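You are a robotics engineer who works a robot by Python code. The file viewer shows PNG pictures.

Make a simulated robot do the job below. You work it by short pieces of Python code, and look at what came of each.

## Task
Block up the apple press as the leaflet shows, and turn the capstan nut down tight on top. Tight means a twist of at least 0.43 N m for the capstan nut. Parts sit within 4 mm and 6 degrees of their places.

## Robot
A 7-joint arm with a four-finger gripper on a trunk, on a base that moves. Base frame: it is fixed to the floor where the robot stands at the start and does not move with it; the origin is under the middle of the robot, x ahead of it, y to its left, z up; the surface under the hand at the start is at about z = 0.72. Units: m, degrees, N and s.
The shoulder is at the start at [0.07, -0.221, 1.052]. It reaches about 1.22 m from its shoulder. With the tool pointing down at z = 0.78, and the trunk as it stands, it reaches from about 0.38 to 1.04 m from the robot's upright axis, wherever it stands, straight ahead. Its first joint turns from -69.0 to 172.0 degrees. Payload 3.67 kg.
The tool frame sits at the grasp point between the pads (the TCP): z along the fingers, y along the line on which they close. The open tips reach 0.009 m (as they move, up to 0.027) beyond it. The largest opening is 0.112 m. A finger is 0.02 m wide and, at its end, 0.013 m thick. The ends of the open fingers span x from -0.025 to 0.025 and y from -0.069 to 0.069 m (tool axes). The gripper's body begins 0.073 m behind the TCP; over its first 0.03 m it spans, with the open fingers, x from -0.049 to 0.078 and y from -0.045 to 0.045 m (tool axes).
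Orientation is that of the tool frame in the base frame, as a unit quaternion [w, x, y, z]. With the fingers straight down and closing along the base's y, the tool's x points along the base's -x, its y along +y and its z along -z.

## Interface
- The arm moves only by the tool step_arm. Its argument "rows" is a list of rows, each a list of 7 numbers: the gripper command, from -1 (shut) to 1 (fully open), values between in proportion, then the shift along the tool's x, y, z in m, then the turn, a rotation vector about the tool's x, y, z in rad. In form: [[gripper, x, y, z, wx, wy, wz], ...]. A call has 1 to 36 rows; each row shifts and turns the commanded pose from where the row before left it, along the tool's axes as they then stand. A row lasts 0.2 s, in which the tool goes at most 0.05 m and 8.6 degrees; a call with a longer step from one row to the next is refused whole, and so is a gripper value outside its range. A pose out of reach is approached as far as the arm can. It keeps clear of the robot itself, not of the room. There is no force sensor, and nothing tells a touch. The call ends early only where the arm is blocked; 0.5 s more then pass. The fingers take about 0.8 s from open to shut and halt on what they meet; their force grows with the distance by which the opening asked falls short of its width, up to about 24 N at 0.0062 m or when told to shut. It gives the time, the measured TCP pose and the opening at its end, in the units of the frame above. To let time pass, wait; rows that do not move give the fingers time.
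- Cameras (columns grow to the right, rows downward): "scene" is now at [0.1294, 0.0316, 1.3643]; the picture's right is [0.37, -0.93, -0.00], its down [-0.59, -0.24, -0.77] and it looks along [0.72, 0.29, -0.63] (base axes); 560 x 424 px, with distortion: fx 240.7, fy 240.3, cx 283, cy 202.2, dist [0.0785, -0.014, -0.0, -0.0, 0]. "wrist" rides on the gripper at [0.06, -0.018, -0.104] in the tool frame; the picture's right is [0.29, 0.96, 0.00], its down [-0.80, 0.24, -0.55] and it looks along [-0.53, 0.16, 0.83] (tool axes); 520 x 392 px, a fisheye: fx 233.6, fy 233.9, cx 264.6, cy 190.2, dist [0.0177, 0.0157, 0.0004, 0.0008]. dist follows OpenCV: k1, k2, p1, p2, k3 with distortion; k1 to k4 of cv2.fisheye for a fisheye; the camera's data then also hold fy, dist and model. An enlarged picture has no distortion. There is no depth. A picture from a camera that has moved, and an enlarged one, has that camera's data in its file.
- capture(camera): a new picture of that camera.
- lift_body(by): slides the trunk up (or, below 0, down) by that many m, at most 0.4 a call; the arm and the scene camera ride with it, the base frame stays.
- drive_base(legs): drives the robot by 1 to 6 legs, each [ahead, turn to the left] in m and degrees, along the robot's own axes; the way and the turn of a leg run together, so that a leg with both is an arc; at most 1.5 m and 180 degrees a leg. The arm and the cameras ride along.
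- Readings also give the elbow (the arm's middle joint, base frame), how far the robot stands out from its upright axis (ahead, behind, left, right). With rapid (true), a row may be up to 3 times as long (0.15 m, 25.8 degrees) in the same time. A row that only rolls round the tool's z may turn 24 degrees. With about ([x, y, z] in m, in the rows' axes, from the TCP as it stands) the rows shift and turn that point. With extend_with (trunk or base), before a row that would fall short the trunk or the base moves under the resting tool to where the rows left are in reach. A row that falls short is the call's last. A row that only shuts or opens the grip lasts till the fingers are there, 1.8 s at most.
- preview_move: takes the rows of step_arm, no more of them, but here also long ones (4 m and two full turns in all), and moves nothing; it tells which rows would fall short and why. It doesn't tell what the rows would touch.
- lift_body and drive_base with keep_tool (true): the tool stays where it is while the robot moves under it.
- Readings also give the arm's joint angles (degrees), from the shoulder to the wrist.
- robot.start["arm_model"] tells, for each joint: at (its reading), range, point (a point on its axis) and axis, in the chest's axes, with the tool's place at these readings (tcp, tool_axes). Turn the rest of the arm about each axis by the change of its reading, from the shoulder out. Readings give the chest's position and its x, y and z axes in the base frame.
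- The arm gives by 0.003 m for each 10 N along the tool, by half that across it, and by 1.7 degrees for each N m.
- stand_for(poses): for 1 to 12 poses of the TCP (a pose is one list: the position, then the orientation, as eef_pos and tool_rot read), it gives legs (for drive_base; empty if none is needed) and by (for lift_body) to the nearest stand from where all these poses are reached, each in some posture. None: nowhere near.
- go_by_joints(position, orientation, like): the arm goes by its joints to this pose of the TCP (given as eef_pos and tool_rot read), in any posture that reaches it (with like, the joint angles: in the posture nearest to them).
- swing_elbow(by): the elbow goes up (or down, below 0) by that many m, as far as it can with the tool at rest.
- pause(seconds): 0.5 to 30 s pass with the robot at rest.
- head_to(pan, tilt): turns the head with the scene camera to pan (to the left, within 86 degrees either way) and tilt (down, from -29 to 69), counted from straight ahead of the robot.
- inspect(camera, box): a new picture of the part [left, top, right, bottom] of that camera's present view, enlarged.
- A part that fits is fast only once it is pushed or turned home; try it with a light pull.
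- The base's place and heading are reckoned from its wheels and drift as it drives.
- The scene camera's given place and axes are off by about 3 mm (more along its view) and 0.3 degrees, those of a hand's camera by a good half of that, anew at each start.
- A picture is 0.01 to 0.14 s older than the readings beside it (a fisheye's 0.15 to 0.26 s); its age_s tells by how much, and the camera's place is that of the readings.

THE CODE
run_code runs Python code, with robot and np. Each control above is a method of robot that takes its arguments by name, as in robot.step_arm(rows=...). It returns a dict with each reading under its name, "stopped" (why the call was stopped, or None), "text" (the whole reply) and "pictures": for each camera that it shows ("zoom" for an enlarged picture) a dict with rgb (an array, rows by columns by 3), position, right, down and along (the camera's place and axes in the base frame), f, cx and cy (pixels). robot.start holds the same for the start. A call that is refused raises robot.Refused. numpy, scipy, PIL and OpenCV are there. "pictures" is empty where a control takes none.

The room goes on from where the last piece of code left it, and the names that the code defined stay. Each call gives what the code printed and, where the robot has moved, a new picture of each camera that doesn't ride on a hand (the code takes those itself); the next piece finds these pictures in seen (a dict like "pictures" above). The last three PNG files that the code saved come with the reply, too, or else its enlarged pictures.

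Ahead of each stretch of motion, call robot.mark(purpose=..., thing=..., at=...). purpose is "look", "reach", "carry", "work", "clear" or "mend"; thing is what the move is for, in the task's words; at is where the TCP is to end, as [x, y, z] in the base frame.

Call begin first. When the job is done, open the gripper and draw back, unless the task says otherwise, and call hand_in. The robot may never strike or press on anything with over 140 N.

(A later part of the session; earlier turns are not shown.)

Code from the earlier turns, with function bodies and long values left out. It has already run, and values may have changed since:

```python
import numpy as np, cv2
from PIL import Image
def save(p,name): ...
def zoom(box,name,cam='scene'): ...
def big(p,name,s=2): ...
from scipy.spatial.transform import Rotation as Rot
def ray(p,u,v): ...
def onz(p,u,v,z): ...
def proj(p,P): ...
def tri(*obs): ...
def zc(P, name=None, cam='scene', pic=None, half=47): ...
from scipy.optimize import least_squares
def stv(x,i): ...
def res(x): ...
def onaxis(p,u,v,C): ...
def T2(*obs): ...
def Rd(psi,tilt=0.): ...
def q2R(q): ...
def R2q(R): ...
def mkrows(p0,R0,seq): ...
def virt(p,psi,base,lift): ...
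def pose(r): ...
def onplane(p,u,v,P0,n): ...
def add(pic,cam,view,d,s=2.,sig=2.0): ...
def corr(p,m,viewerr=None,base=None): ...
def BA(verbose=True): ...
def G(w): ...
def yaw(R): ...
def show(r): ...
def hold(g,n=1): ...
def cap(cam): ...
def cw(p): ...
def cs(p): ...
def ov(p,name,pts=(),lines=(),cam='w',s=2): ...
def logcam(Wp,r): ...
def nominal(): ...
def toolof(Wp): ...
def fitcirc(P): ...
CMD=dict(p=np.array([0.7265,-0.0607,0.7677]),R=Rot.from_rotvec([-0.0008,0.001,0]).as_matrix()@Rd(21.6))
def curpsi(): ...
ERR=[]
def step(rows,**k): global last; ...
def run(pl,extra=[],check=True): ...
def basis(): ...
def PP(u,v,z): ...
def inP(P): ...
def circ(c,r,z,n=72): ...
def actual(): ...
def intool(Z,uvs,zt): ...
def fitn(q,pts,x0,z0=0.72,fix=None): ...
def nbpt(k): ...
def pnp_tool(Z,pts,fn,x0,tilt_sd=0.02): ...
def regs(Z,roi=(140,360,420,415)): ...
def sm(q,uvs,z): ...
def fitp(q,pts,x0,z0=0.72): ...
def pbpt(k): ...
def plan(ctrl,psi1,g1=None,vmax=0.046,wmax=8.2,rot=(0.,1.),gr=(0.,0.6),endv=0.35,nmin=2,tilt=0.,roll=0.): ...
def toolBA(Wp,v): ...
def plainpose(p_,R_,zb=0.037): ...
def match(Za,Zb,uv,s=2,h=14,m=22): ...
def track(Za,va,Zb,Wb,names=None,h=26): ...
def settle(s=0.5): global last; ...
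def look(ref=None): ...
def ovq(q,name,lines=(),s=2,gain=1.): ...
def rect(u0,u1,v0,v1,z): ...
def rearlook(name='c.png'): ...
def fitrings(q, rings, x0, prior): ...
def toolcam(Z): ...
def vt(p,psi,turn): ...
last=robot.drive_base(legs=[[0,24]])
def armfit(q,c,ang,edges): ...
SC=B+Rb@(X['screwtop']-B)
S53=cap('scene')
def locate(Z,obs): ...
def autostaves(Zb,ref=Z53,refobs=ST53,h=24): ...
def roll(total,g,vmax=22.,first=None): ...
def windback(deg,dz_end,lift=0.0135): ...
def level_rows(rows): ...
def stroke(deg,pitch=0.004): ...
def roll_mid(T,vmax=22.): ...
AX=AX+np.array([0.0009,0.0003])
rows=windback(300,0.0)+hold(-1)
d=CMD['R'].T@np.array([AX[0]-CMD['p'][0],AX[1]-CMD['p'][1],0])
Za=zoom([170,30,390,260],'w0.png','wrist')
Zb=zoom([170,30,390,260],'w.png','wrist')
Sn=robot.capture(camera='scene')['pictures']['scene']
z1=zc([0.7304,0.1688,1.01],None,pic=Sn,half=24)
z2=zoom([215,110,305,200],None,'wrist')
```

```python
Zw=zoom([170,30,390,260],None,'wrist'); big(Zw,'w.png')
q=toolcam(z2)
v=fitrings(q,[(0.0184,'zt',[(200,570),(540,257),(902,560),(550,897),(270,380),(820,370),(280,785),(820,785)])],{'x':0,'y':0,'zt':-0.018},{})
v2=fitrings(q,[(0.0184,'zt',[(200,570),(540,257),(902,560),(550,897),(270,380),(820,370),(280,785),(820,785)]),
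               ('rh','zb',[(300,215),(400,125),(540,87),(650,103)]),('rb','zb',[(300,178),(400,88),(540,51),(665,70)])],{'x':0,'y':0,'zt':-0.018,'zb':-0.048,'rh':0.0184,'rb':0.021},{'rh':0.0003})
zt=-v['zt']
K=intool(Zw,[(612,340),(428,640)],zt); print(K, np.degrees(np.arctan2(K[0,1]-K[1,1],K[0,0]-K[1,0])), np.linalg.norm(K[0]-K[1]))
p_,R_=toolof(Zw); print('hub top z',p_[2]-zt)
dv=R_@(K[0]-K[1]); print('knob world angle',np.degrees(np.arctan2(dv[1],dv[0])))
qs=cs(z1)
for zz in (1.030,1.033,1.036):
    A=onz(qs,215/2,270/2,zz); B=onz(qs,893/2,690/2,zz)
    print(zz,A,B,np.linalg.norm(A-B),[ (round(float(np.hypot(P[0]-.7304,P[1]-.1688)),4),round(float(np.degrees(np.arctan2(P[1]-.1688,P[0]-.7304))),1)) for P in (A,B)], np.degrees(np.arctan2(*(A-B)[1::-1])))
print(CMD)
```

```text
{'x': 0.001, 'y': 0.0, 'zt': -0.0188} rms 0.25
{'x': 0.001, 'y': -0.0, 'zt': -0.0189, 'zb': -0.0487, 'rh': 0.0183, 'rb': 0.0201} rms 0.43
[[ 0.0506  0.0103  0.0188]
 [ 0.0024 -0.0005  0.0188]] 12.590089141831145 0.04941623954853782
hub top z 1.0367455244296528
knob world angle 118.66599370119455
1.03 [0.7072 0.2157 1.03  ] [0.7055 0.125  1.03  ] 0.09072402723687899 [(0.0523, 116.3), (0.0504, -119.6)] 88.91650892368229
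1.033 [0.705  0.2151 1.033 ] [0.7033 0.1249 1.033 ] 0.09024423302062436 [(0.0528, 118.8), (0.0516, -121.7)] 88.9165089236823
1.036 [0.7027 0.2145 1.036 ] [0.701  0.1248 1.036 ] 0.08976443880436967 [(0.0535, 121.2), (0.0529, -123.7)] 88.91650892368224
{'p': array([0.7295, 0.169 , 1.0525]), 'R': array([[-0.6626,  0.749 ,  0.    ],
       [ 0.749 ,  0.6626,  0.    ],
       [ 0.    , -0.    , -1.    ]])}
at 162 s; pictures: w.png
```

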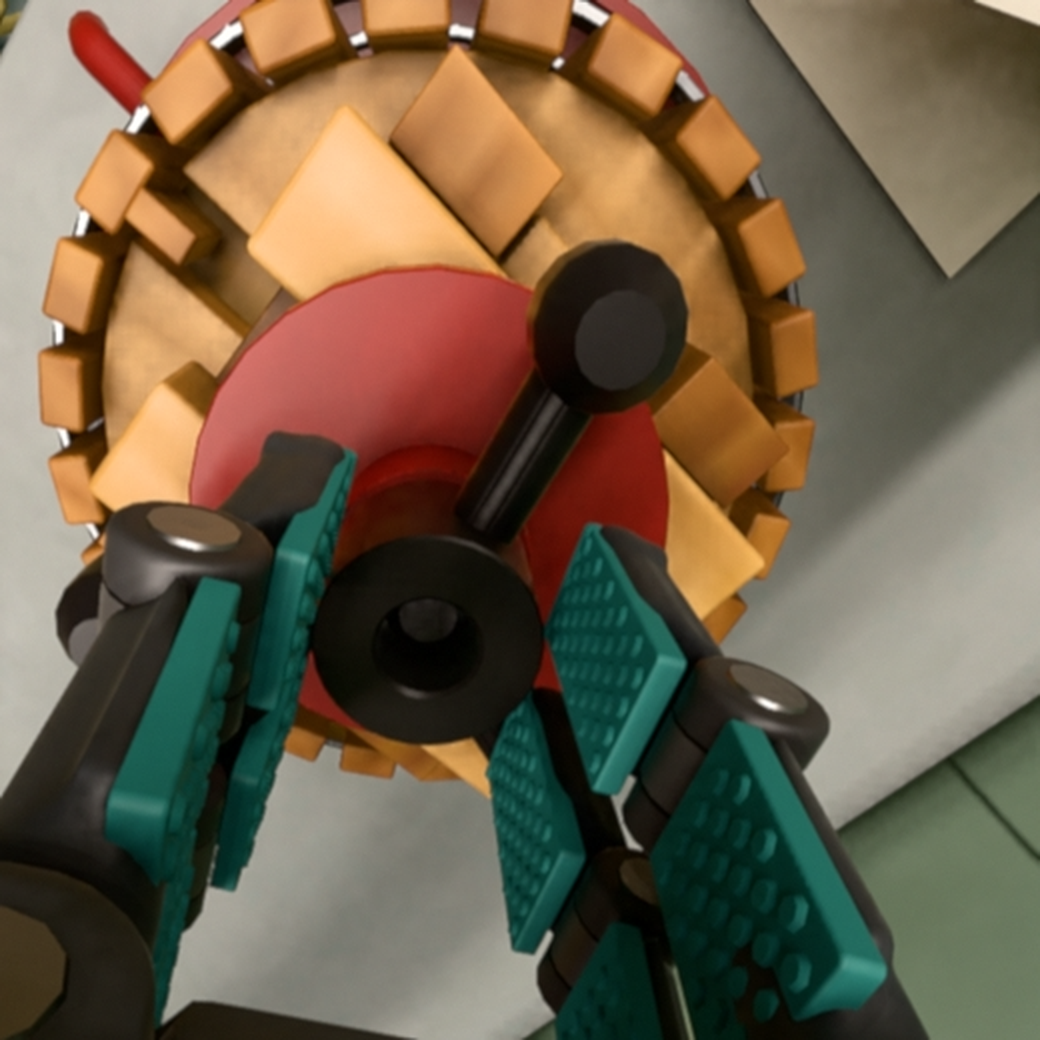

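```python
def enh(p,name,s=2,gam=0.55):
    a=(np.clip(p['rgb']/255.,0,1)**gam*255).astype(np.uint8)
    Image.fromarray(a).resize((a.shape[1]*s,a.shape[0]*s),Image.LANCZOS).save(name)
z3=zc([0.7304,0.1688,1.005],None,pic=Sn,half=13); enh(z3,'b.png')
z4=zoom([222,112,298,172],None,'wrist'); enh(z4,'w.png')
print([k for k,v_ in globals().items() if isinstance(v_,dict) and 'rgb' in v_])
print(qs['position'])
```

```text
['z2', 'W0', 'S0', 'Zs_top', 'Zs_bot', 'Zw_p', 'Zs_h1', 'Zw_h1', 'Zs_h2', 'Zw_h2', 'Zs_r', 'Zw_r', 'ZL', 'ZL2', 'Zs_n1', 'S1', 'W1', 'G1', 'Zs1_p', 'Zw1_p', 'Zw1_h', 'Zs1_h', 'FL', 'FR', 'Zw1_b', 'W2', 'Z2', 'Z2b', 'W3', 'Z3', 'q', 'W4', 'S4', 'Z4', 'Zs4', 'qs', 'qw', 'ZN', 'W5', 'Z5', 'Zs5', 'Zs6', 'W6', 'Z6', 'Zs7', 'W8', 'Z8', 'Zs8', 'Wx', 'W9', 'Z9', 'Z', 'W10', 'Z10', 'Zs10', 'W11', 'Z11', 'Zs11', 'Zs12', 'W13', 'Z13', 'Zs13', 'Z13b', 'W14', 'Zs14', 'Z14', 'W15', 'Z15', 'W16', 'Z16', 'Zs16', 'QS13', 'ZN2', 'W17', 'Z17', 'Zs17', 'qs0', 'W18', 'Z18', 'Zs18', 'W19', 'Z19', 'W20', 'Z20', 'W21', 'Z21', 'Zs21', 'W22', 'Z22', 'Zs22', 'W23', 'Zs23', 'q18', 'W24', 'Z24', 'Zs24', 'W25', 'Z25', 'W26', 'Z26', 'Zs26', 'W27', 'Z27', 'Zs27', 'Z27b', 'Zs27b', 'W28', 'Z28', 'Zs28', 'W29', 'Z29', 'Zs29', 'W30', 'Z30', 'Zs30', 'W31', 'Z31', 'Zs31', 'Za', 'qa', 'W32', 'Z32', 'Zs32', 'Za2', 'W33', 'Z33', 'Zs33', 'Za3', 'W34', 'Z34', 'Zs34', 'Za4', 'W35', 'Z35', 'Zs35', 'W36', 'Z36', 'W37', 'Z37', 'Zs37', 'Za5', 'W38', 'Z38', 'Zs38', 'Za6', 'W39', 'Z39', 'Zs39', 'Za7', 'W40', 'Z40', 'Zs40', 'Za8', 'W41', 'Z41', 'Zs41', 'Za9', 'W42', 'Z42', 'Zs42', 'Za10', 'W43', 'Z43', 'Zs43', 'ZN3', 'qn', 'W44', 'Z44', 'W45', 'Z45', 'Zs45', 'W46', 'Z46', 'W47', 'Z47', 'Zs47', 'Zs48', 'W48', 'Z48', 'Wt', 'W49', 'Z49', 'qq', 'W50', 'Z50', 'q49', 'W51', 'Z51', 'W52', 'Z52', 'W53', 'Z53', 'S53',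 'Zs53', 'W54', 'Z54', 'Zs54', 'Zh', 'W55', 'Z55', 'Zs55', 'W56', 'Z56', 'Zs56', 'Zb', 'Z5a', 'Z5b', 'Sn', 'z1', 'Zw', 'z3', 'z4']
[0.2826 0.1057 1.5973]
at 162 s; pictures: b.png, w.png
```

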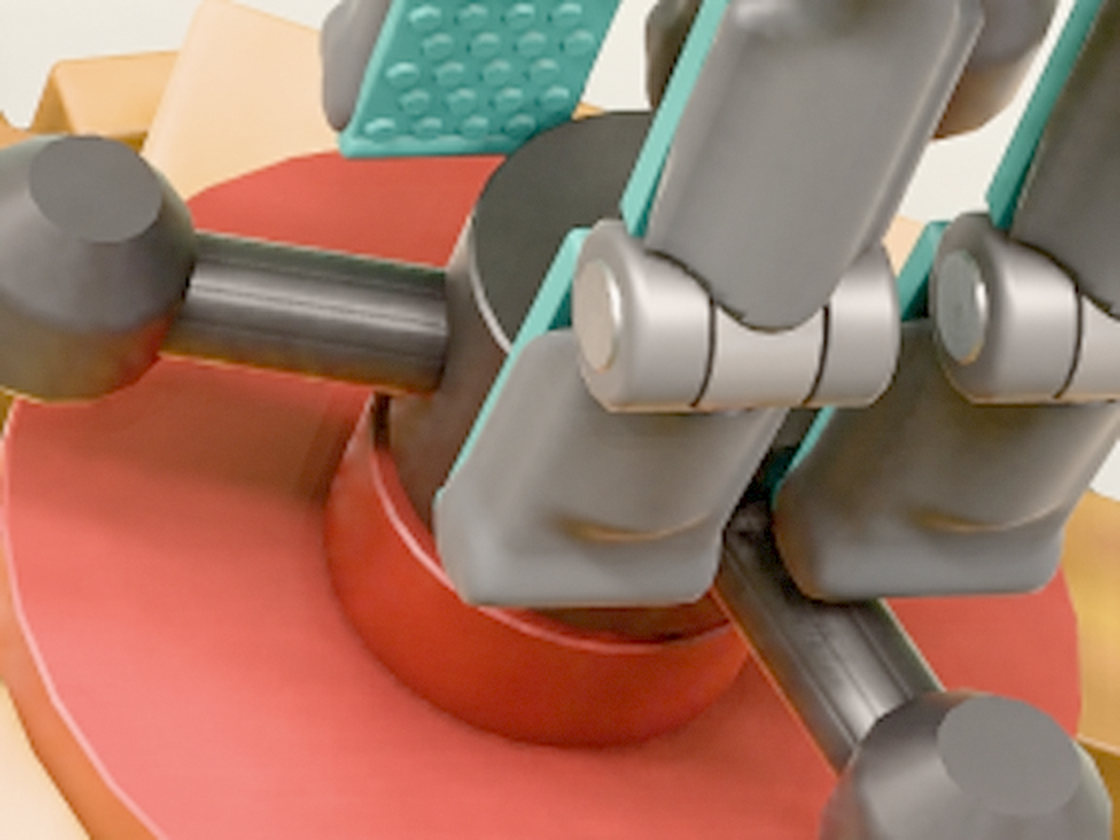

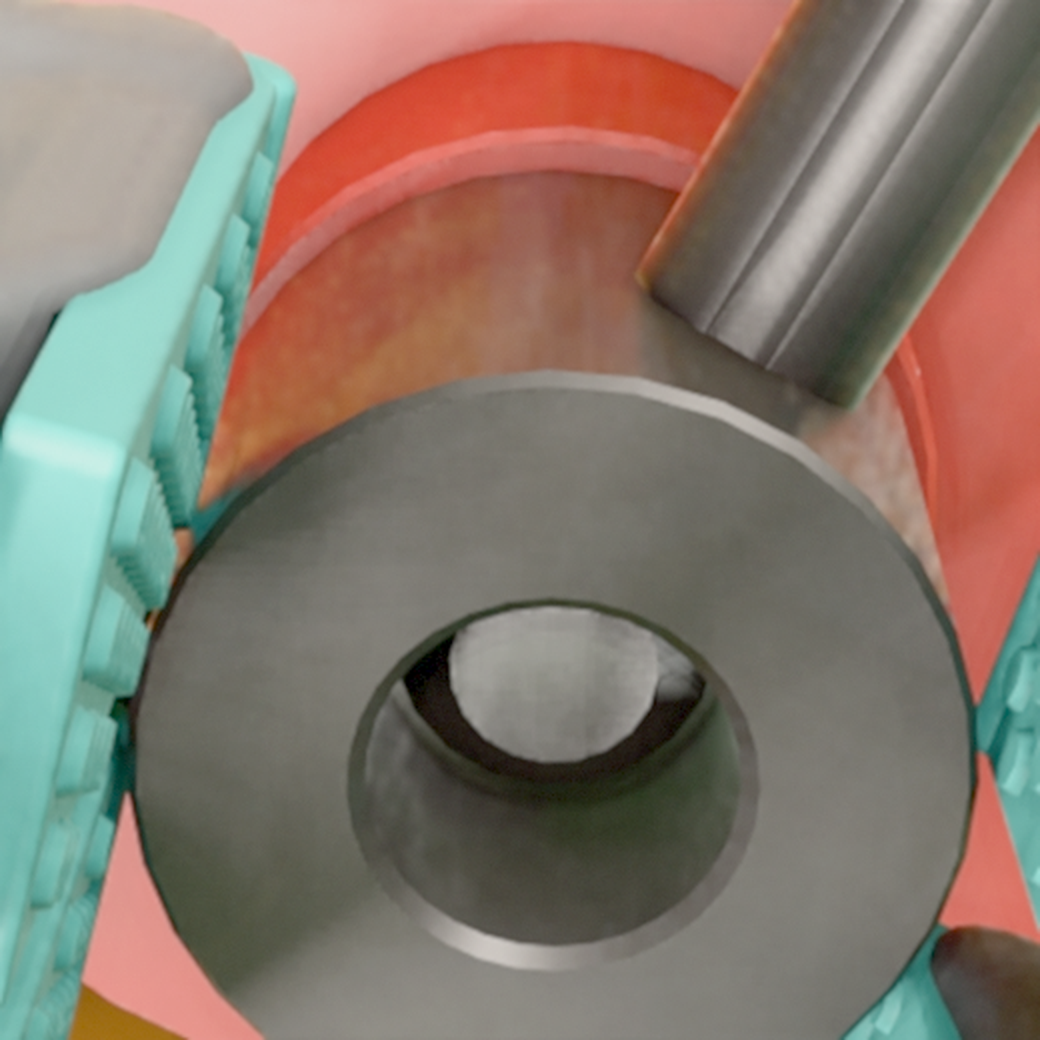

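```python
AX=np.array([0.7298,0.1688]); psiT=-1.3; OFF=0.0145
def tcp_for(psi,z,off=OFF):
    R_=Rd(psi); P=np.array([AX[0],AX[1],z])-R_[:,0]*off; return P
PT=tcp_for(psiT,1.0325); print(PT)
P0=CMD['p'].copy(); GW=G(0.082)
def mid(f,z): 
    P=P0+(PT-P0)*f; P[2]=z; return P
seq=[(mid(0,1.066),Rd(-48.5),G(0.041)),(mid(.1,1.072),Rd(-43.5),G(0.041)),(mid(.3,1.073),Rd(-35.3),G(0.055)),(mid(.5,1.073),Rd(-27),G(0.07)),
     (mid(.7,1.072),Rd(-18.7),GW),(mid(.88,1.070),Rd(-10.5),GW),(mid(1,1.067),Rd(-4),GW),(mid(1,1.062),Rd(psiT),GW)]
rows=hold(G(0.041))+mkrows(CMD['p'],CMD['R'],seq)
print(robot.preview_move(rows=rows)['text'][:200])
robot.mark(purpose='reach',thing='capstan nut',at=[float(x) for x in PT])
step(rows)
Z6w=zoom([130,20,430,290],None,'wrist'); big(Z6w,'w.png')
Z6s=zc([SC[0],SC[1],0.985],'b.png',pic=S53)
```

```text
[0.7443 0.1685 1.0325]
every row is in reach
t 165.1 p [0.7443 0.1699 1.0625] psi -1.38 z-axis [-0.    -0.002 -1.   ] gap 0.0816 q [93.3, 65.5, 84.3, 135.2, -90.9, -87.3, 110.6] elbow [0.8654, -0.2928, 1.3079] chest z 1.2977 stopped None
   err mm [0.0037 1.429  0.5   ] deg [-0.1146  0.0013 -0.075 ]
at 165 s; pictures: scene, w.png, b.png
```

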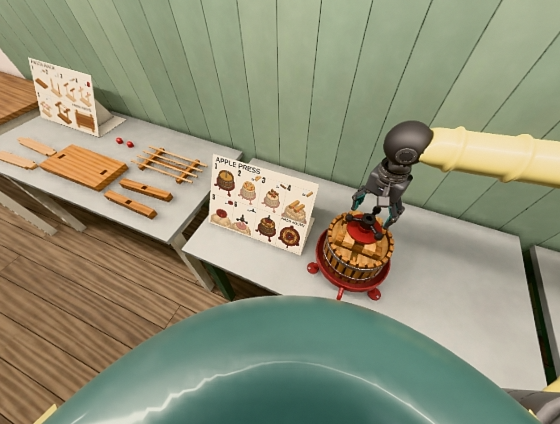

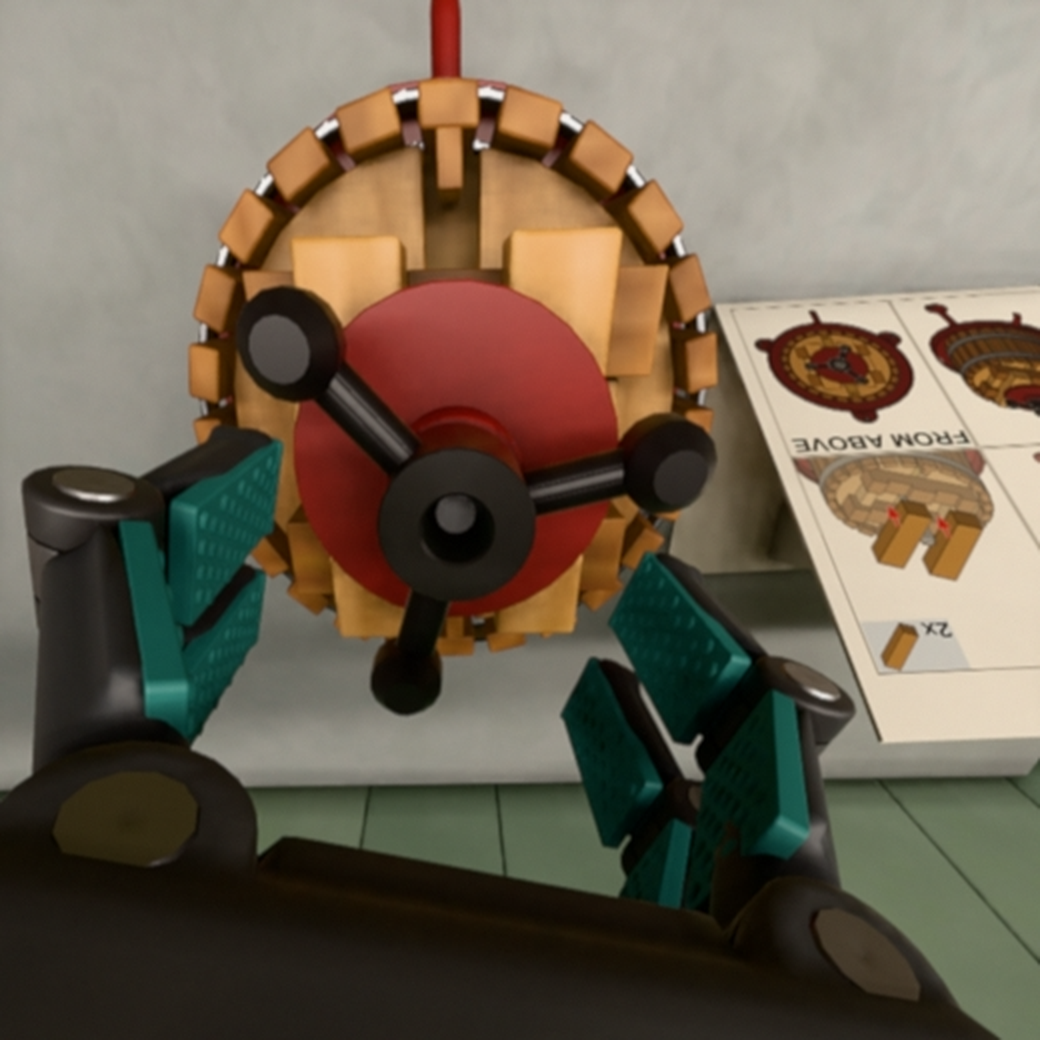

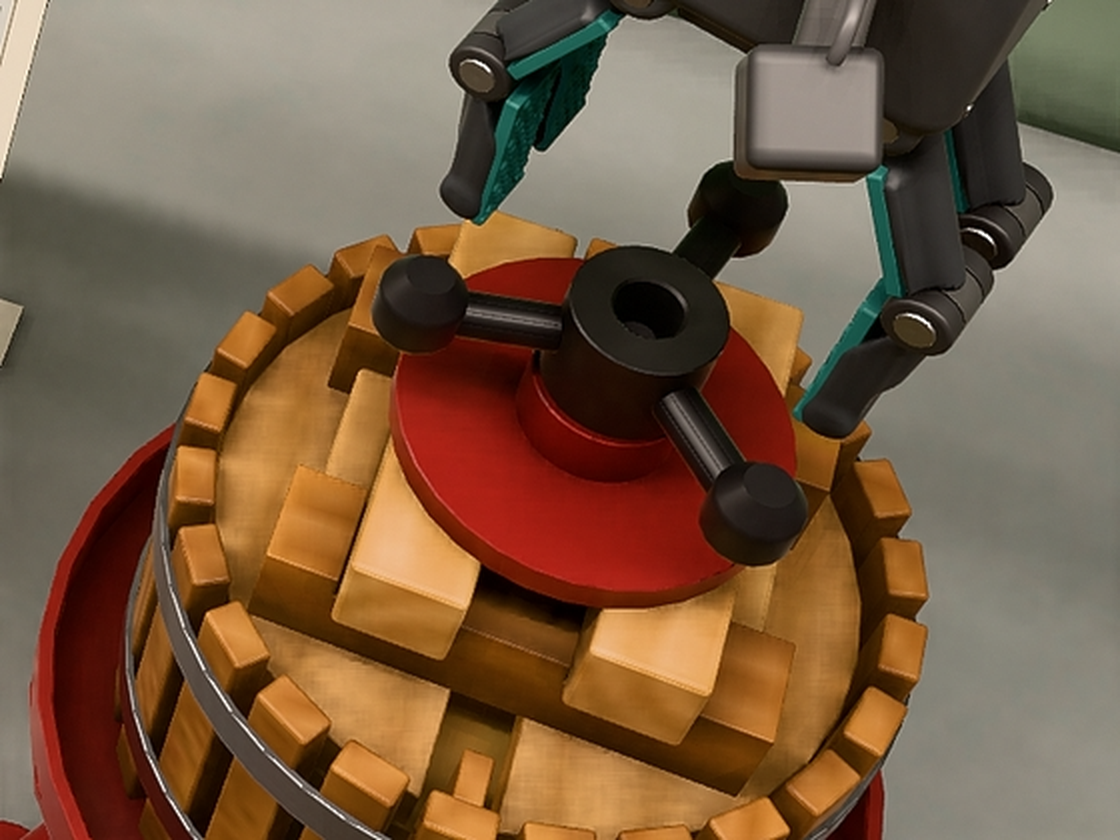

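```python
q=toolcam(Z6w)
v=fitrings(q,[(0.0184,'zt',[(379,525),(457,448),(536,525),(457,601),(402,470),(512,470),(402,580),(512,580)])],{'x':0,'y':0,'zt':-0.025},{})
for zt in (0.024,0.026,0.028):
    K=intool(Z6w,[(277,348),(678,480),(457,525)],zt); print(zt,K[:,:2].round(4).tolist(),np.linalg.norm(K[0]-K[1]),np.degrees(np.arctan2(K[0,0]-K[1,0],K[1,1]-K[0,1])))
# finger pad tip corners: x=+0.025, y=-+0.0408
o,d=ray(q,280/2,441/2); t=(0.0408-o[1])/d[1]; print('left tip corner',o+t*d)
o,d=ray(q,652/2,552/2); t=(-0.0408-o[1])/d[1]; print('right tip corner',o+t*d)
print(last['text'])
```

```text
{'x': 0.0153, 'y': 0.0006, 'zt': -0.0262} rms 0.33
0.024 [[0.0409, -0.0453], [0.0409, 0.0421], [0.0173, -0.0013]] 0.08738290680550438 0.013005604258190894
0.026 [[0.0407, -0.0457], [0.0406, 0.043], [0.0166, -0.001]] 0.08876654459888189 0.013005604258174727
0.028 [[0.0404, -0.0462], [0.0403, 0.044], [0.016, -0.0008]] 0.09015018239225929 0.013005604258163479
left tip corner [ 0.0262  0.0408 -0.0159]
right tip corner [ 0.0265 -0.0408 -0.016 ]
time_s: 165.1
eef_pos: [0.7443, 0.1699, 1.0625]
tool_rot: [0.0, 0.012, 1.0, -0.001]
finger_gap: 0.0816
joint angles: [93.3, 65.5, 84.3, 135.2, -90.9, -87.3, 110.6]
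elbow: [0.8654, -0.2928, 1.3079]
joints allow a turn about the tool's z of: [60.0, -280.0]
trunk travel left (down, up): [-0.744, 0.096]
robot x, y, heading: [0.1876, 0.0262, 39.7]
stands out: [0.577, 0.28, 0.3, 0.758]
chest position: [0.1883, 0.0247, 1.2977]
chest axes: [[0.7702, 0.6378, -0.0004], [-0.6378, 0.7702, 0.0005], [0.0007, -0.0001, 1.0]]
head pan, tilt: [0.0, 52.0]
at 165 s; pictures: none, as the robot has not moved
```

```python
Zref=zoom([160,30,370,240],None,'wrist')
zT=1.0305
seq=[(tcp_for(psiT,1.043),Rd(psiT),GW),(tcp_for(psiT,1.0325),Rd(psiT),GW),(tcp_for(psiT-2,zT),Rd(psiT-2),GW),(tcp_for(psiT-5.5,zT),Rd(psiT-5.5),GW),(tcp_for(psiT-8,zT),Rd(psiT-8),GW)]
robot.mark(purpose='work',thing='capstan nut',at=[float(x) for x in tcp_for(psiT-8,zT)])
step(mkrows(CMD['p'],CMD['R'],seq)+hold(GW))
Z7w=zoom([130,20,430,290],None,'wrist'); big(Z7w,'w.png')
Z7s=zc([SC[0],SC[1],0.985],'b.png',pic=S53)
print('err in tool axes mm',CMD['R'].T@ERR[-1][0]*1000)
```

```text
t 166.4 p [0.7461 0.1646 1.0292] psi -9.29 z-axis [ 0.0002  0.002  -1.    ] gap 0.082 q [90.8, 65.9, 82.8, 135.2, -94.4, -85.3, 118.3] elbow [0.868, -0.2955, 1.2959] chest z 1.2959 stopped None
   err mm [ 1.9906 -1.8567 -1.3   ] deg [ 0.1142 -0.0093  0.0106]
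err in tool axes mm [-2.2645 -1.5107  1.3   ]
at 166 s; pictures: scene, w.png, b.png
```

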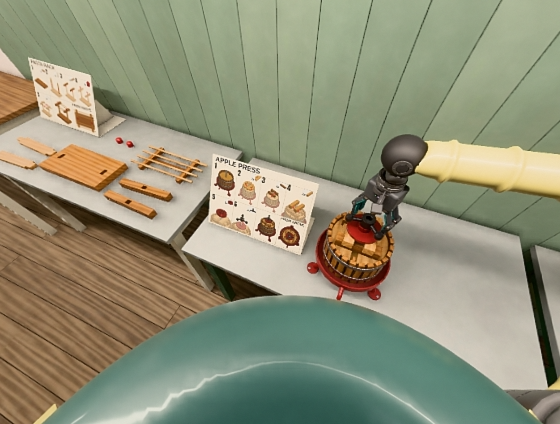

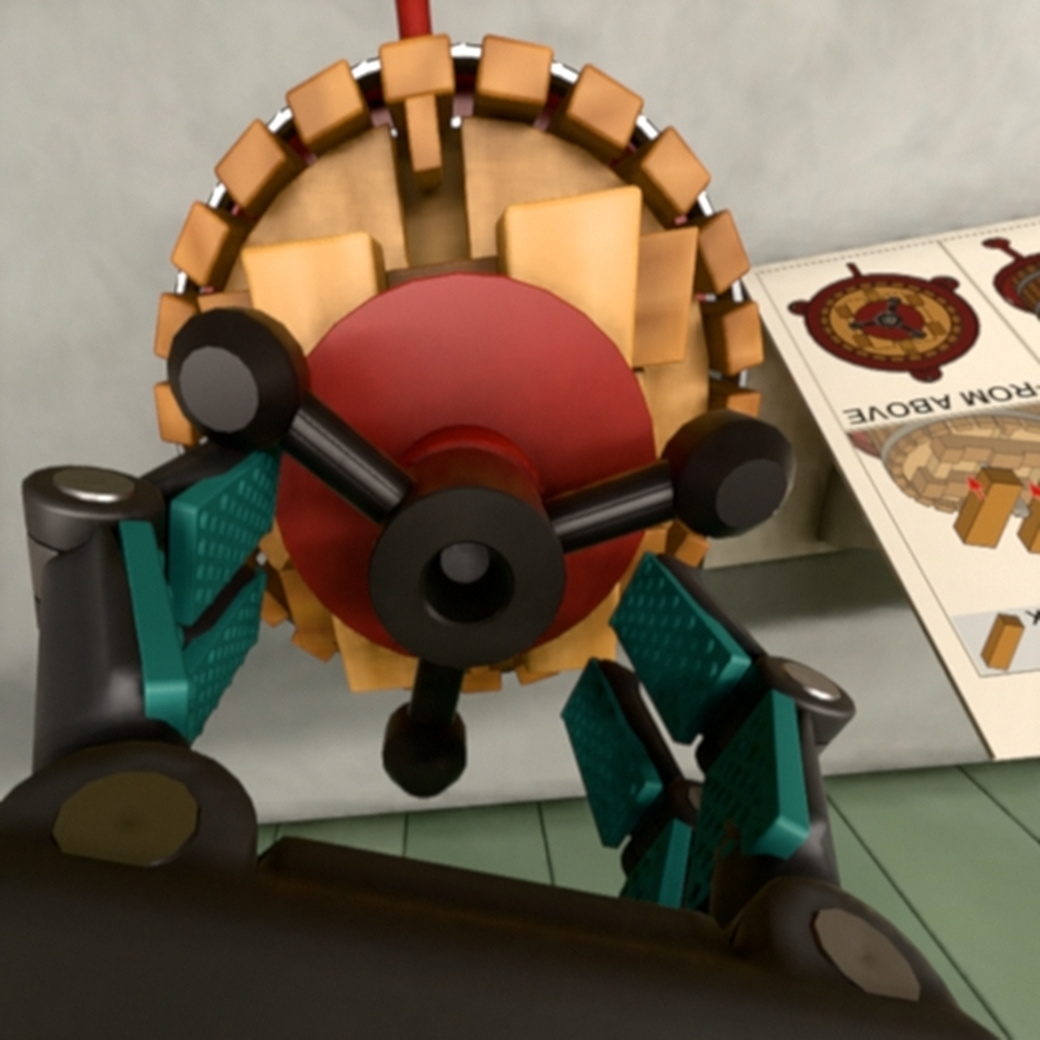

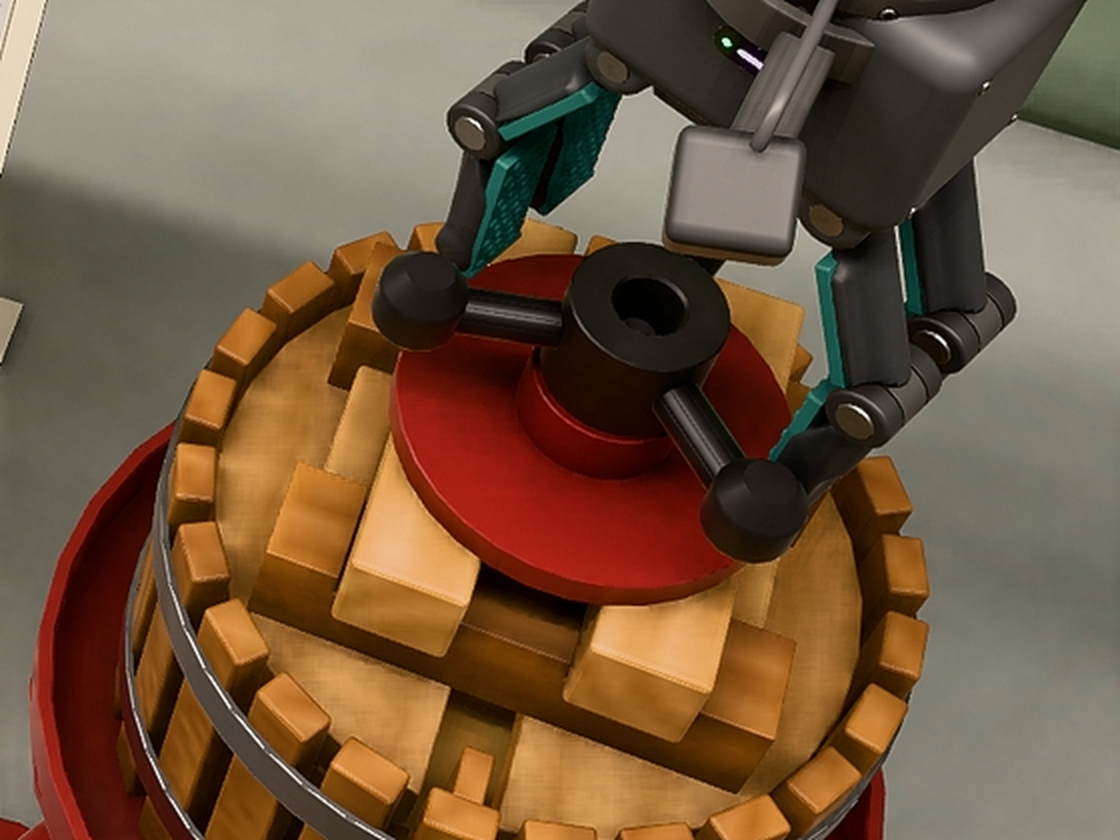

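```python
from scipy.ndimage import map_coordinates, gaussian_filter
def circfit(Z,c0,z0,r0,guess_name='',span=0.002,angs=np.arange(0,360,4),fixz=False):
    """edge fit of a horizontal circle of radius r0 in the tool frame (z up)"""
    q=toolcam(Z); im=gaussian_filter(Z['rgb'].astype(float)**0.6,(0.7,0.7,0)); x=np.array([c0[0],c0[1],z0])
    for it in range(3):
        E=[]
        for a in np.radians(angs):
            rr=r0+np.linspace(-span,span,41); P=np.stack([x[0]+rr*np.cos(a),x[1]+rr*np.sin(a),np.full(41,x[2])],1); uv=proj(q,P)
            s=np.stack([map_coordinates(im[:,:,c],[uv[:,1],uv[:,0]],order=1) for c in range(3)],1); g=np.linalg.norm(np.gradient(s,axis=0),axis=1); i=np.argmax(g[2:-2])+2
            E.append(uv[i])
        E=np.array(E)
        def f(y):
            return np.array([np.hypot(*(onz(q,u,w,(z0 if fixz else y[2]))[:2]-y[:2]))-r0 for u,w in E])/0.0001
        o=least_squares(f,x,x_scale=0.001,loss='cauchy'); x=o.x; span=max(span*0.6,0.0008)
    return x,np.median(np.abs(o.fun))*0.1
Z7z=zoom([160,30,370,240],None,'wrist')
for nm,Z_,z0 in (('ref',Zref,-0.026),('now',Z7z,0.006)):
    h,e=circfit(Z_,(0.0153,0.0006),z0,0.0184); print(nm,'hub',h,e)
big(Z7z,'w.png'); big(Zref,'w0.png')
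print(last['text'])
print(robot.start['text'][:3000])
```

```text
ref hub [ 0.015   0.0007 -0.0269] 0.11861012512691392
now hub [ 0.0161 -0.0005  0.0051] 0.12684511494886683
time_s: 166.4
eef_pos: [0.7461, 0.1646, 1.0292]
tool_rot: [0.0, 0.081, 0.997, 0.001]
finger_gap: 0.082
joint angles: [90.8, 65.9, 82.8, 135.2, -94.4, -85.3, 118.3]
elbow: [0.868, -0.2955, 1.2959]
joints allow a turn about the tool's z of: [50.0, -290.0]
trunk travel left (down, up): [-0.744, 0.096]
robot x, y, heading: [0.1876, 0.0262, 39.7]
stands out: [0.579, 0.28, 0.3, 0.761]
chest position: [0.1903, 0.0247, 1.2959]
chest axes: [[0.7702, 0.6378, -0.0005], [-0.6378, 0.7702, 0.0009], [0.0009, -0.0004, 1.0]]
head pan, tilt: [0.0, 52.0]
time_s: 0.0
eef_pos: [0.6186, -0.1494, 1.1746]
tool_rot: [0.0, -0.001, 1.0, 0.001]
finger_gap: 0.1122
joint angles: [169.6, 12.8, 19.2, 107.5, -16.7, -67.5, 23.8]
elbow: [0.1978, -0.3278, 1.5439]
trunk travel left (down, up): [-0.5, 0.34]
robot x, y, heading: [-0.0006, -0.0017, 0.1]
stands out: [0.68, 0.28, 0.3, 0.405]
chest position: [0.0012, -0.0006, 1.0529]
chest axes: [[1.0, 0.0, -0.0001], [0.0, 1.0, 0.0003], [0.0001, -0.0003, 1.0]]
head pan, tilt: [22.0, 39.2]
at 166 s; pictures: w.png, w0.png
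```

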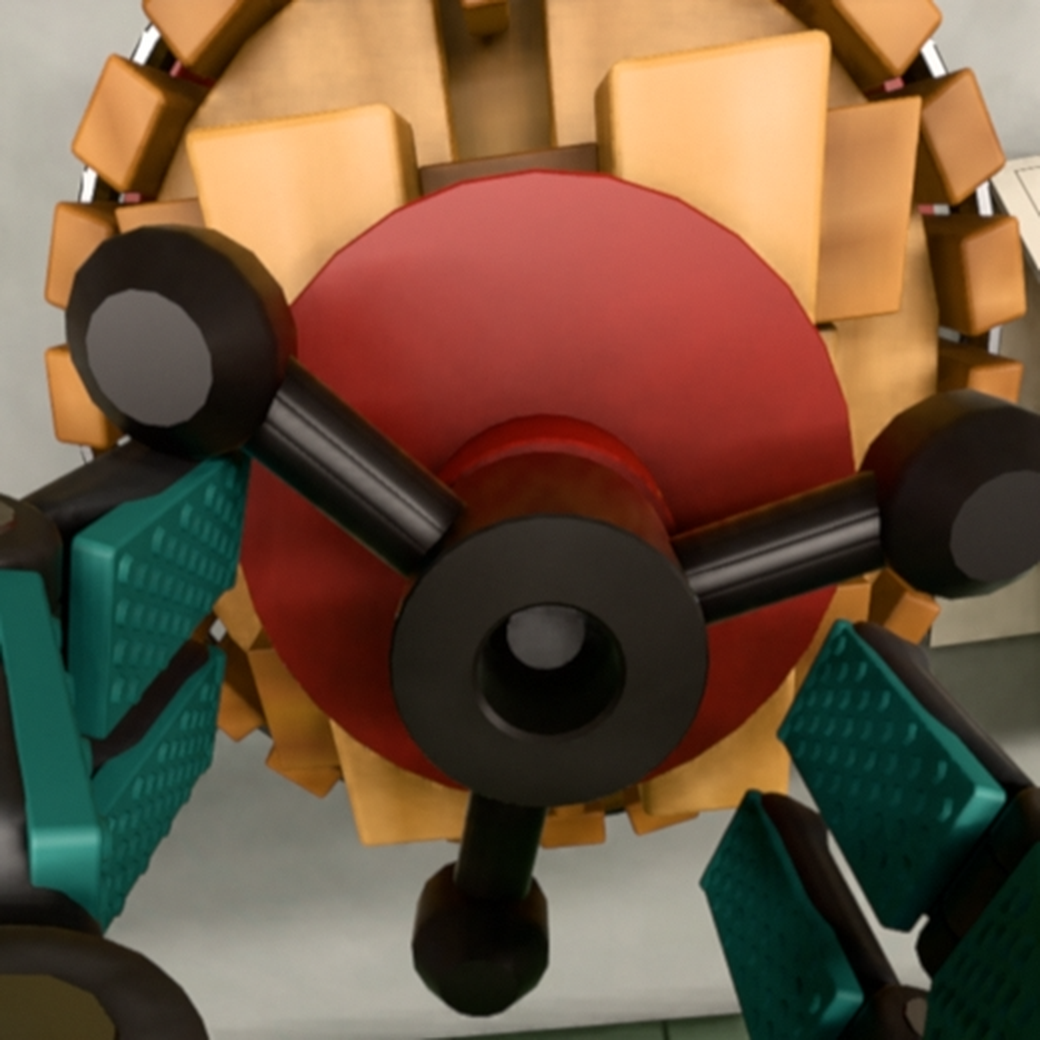

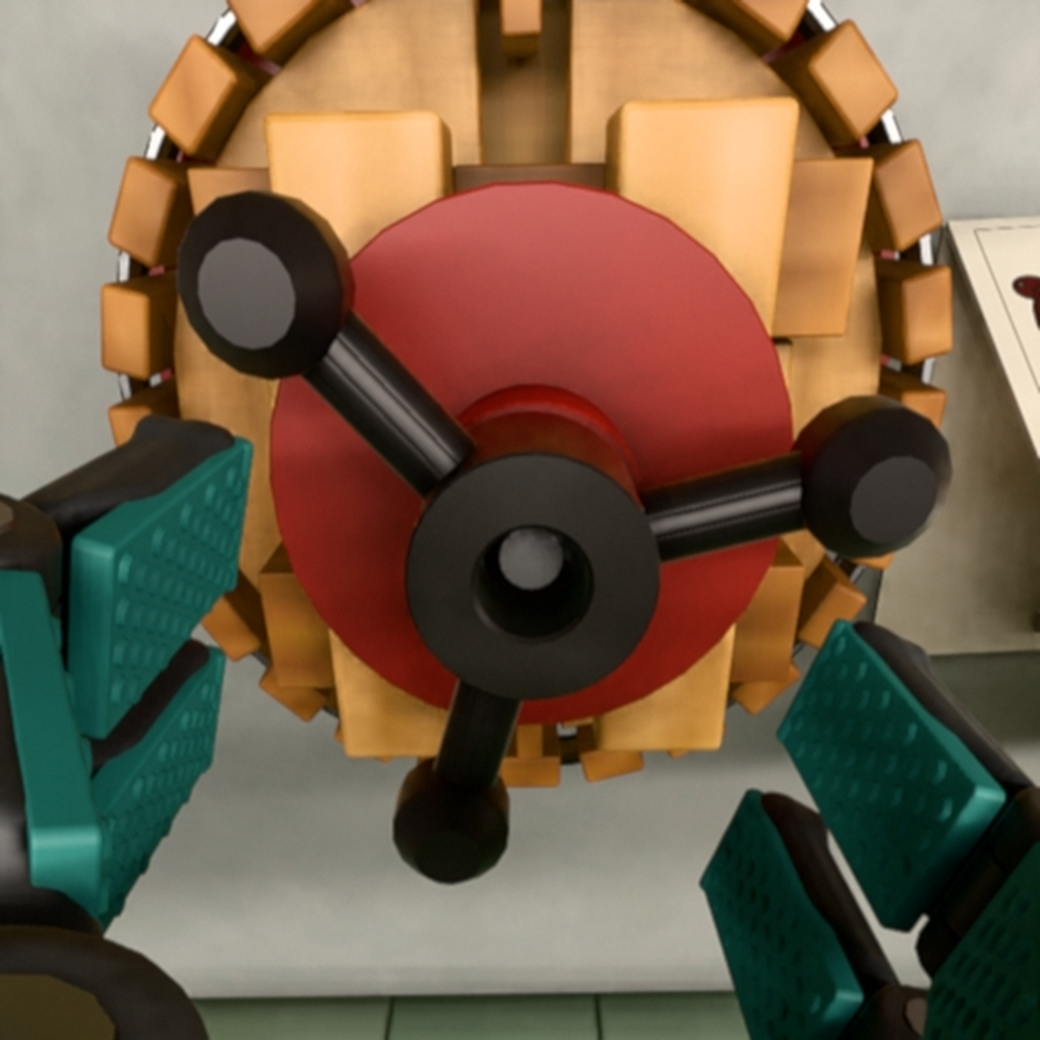

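```python
import cv2
def rect(Z,c,z,half=0.11,res=0.0003):
    q=toolcam(Z); n=int(2*half/res); g=(np.arange(n)-n/2)*res
    X,Y=np.meshgrid(c[0]-g,c[1]+g,indexing='ij')  # rows: -x ; cols: +y(z-up frame)
    uv=proj(q,np.stack([X.ravel(),Y.ravel(),np.full(X.size,z)],1)).astype(np.float32)
    return cv2.remap(Z['rgb'],uv[:,0].reshape(n,n),uv[:,1].reshape(n,n),cv2.INTER_CUBIC)
def edgeline(Z,p0,p1,z,w=5,n=30):
    """sub-pixel straight edge between 2x pixels p0,p1; gives points in the tool frame (z up) at height z"""
    q=toolcam(Z); im=gaussian_filter(Z['rgb'].astype(float),(0.8,0.8,0)); p0=np.array(p0)/2.; p1=np.array(p1)/2.; d=(p1-p0)/np.linalg.norm(p1-p0); nn=np.array([-d[1],d[0]]); out=[]
    for t in np.linspace(0,1,n):
        s=np.linspace(-w,w,81); uv=p0+(p1-p0)*t+s[:,None]*nn
        v_=np.stack([map_coordinates(im[:,:,c],[uv[:,1],uv[:,0]],order=3) for c in range(3)],1); g=np.linalg.norm(np.gradient(v_,axis=0),axis=1); i=np.argmax(g)
        out.append(onz(q,*uv[i],z)[:2])
    return np.array(out)
def ang(P):
    c=P.mean(0); u,s,vt=np.linalg.svd(P-c); d=vt[0]; d=d*np.sign(d[1]); return np.degrees(np.arctan2(d[1],d[0])),s[1]/np.sqrt(len(P))*1000
# table's back edge (far, long)
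A=edgeline(Z6w,(270,785),(540,784),-0.34); B=edgeline(Z6w,(850,779),(1010,777),-0.34); print('ref table',ang(np.vstack([A,B])))
A=edgeline(Z7w,(275,824),(560,800),-0.308,w=7); B=edgeline(Z7w,(860,776),(980,764),-0.308,w=7); print('now table',ang(np.vstack([A,B])))
A=edgeline(Zref,(285,114),(425,112),-0.077,w=3); B=edgeline(Zref,(635,102),(780,98),-0.077,w=3); print('ref blocks',ang(np.vstack([A,B])),ang(A),ang(B))
A=edgeline(Z7z,(205,128),(375,105),-0.045,w=3); B=edgeline(Z7z,(630,61),(808,32),-0.045,w=3); print('now blocks',ang(np.vstack([A,B])),ang(A),ang(B))
k0,_=circfit(Zref,(0.0405,0.046),-0.0269,0.0063,fixz=True); k1,_=circfit(Z7z,(0.0365,0.048),0.0051,0.0063,fixz=True)
print(k0,k1, np.degrees(np.arctan2(k0[1]-0.0007,k0[0]-0.015)),np.degrees(np.arctan2(k1[1]+0.0005,k1[0]-0.0161)))
```

```text
ref table (np.float64(107.80424273347897), np.float64(0.18834983773709485))
now table (np.float64(113.52298056956215), np.float64(2.847622659446155))
ref blocks (np.float64(108.39615785710683), np.float64(0.20058707741580237)) (np.float64(108.55129915471046), np.float64(0.2184460235584371)) (np.float64(108.7596817880906), np.float64(0.1747038010315904))
now blocks (np.float64(114.23726755834561), np.float64(0.1094393036352885)) (np.float64(113.76232467640565), np.float64(0.07019461253978596)) (np.float64(115.02970679541049), np.float64(0.08792949717438285))
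[ 0.0403  0.0459 -0.0269] [0.0365 0.0469 0.0051] 60.82205739682424 66.7421452168836
at 166 s; pictures: none, as the robot has not moved
```

```python
def measure(tag):
    global last
    last=robot.pause(seconds=0.5); p,R=pose(last)
    print(tag,'t',last['time_s'],'err tool mm',(CMD['R'].T@(p-CMD['p'])*1000).round(2),'yaw lag',np.degrees(Rot.from_matrix(R@CMD['R'].T).as_rotvec()).round(2),last['joint angles'],last['finger_gap'])
    Z_=zoom([160,30,370,240],None,'wrist'); print('age',Z_.get('age_s'))
    h,e=circfit(Z_,(0.016,0.0),0.005,0.0184); print('hub',h.round(4),round(e,2))
    k,_=circfit(Z_,(0.0365,0.048),h[2],0.0063,fixz=True); print('knob',k.round(4),'angle',np.degrees(np.arctan2(k[1]-h[1],k[0]-h[0])).round(2))
    big(Z_,'w.png'); return Z_
Z8z=measure('8deg')
A=edgeline(Z8z,(205,128),(375,105),-0.045,w=8); B=edgeline(Z8z,(630,61),(808,32),-0.045,w=8); print('now blocks',ang(np.vstack([A,B])),ang(A),ang(B))
```

```text
8deg t 166.9 err tool mm [-2.17 -1.53  1.3 ] yaw lag [0.   0.   0.12] [90.8, 65.9, 82.8, 135.2, -94.4, -85.3, 118.2] 0.082
age 0.219
hub [ 0.0166 -0.0007  0.005 ] 0.12
knob [0.0358 0.0474 0.005 ] angle 68.34
now blocks (np.float64(115.74918694373878), np.float64(0.10422169084136935)) (np.float64(115.27884038783701), np.float64(0.07470571384516601)) (np.float64(115.96516931167568), np.float64(0.1117619009328898))
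at 167 s; pictures: scene, w.png
```

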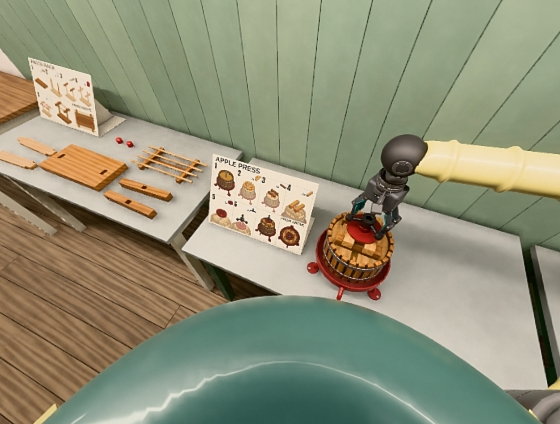

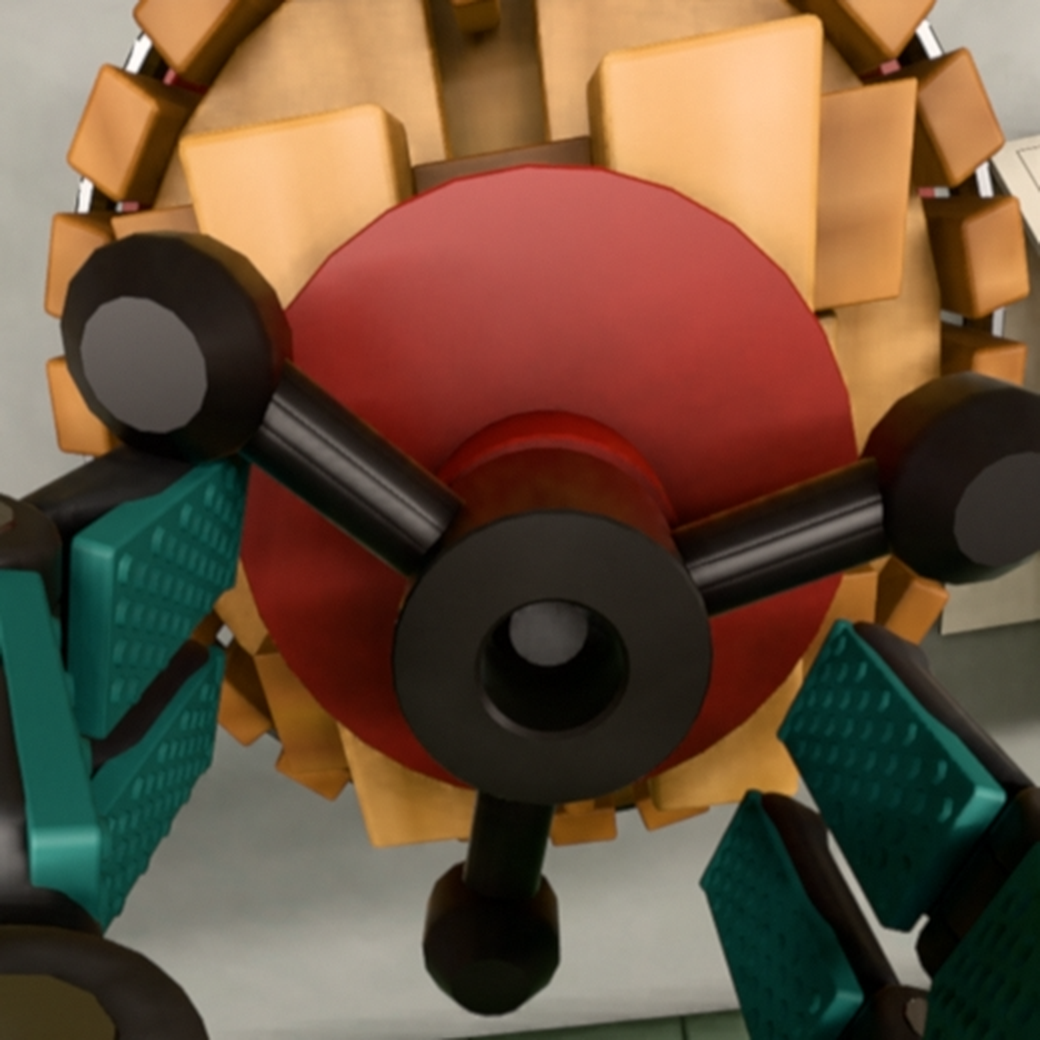

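```python
a=10.5
robot.mark(purpose='work',thing='capstan nut',at=[float(x) for x in tcp_for(psiT-a,zT)])
seq=[(tcp_for(psiT-9.4,zT),Rd(psiT-9.4),GW),(tcp_for(psiT-a,zT),Rd(psiT-a),GW)]
step(mkrows(CMD['p'],CMD['R'],seq))
Z9z=measure('10.5deg')
Z9s=zc([SC[0],SC[1],0.985],'b.png',pic=S53)
```

```text
t 167.6 p [0.747  0.1649 1.0302] psi -11.14 z-axis [ 0.0042  0.0016 -1.    ] gap 0.082 q [91.0, 66.0, 82.7, 135.3, -94.7, -85.3, 120.4] elbow [0.8667, -0.3009, 1.2964] chest z 1.2958 stopped None
   err mm [ 3.0064 -0.9348 -0.3   ] deg [ 0.0905 -0.2398  0.664 ]
10.5deg t 168.1 err tool mm [-3.02 -0.22  0.3 ] yaw lag [-0.05 -0.46  0.66] [91.0, 66.0, 82.7, 135.3, -94.7, -85.3, 120.3] 0.082
age 0.215
hub [ 0.0181 -0.001   0.0048] 0.15
knob [0.0354 0.0479 0.0048] angle 70.42
at 168 s; pictures: scene, w.png, b.png
```

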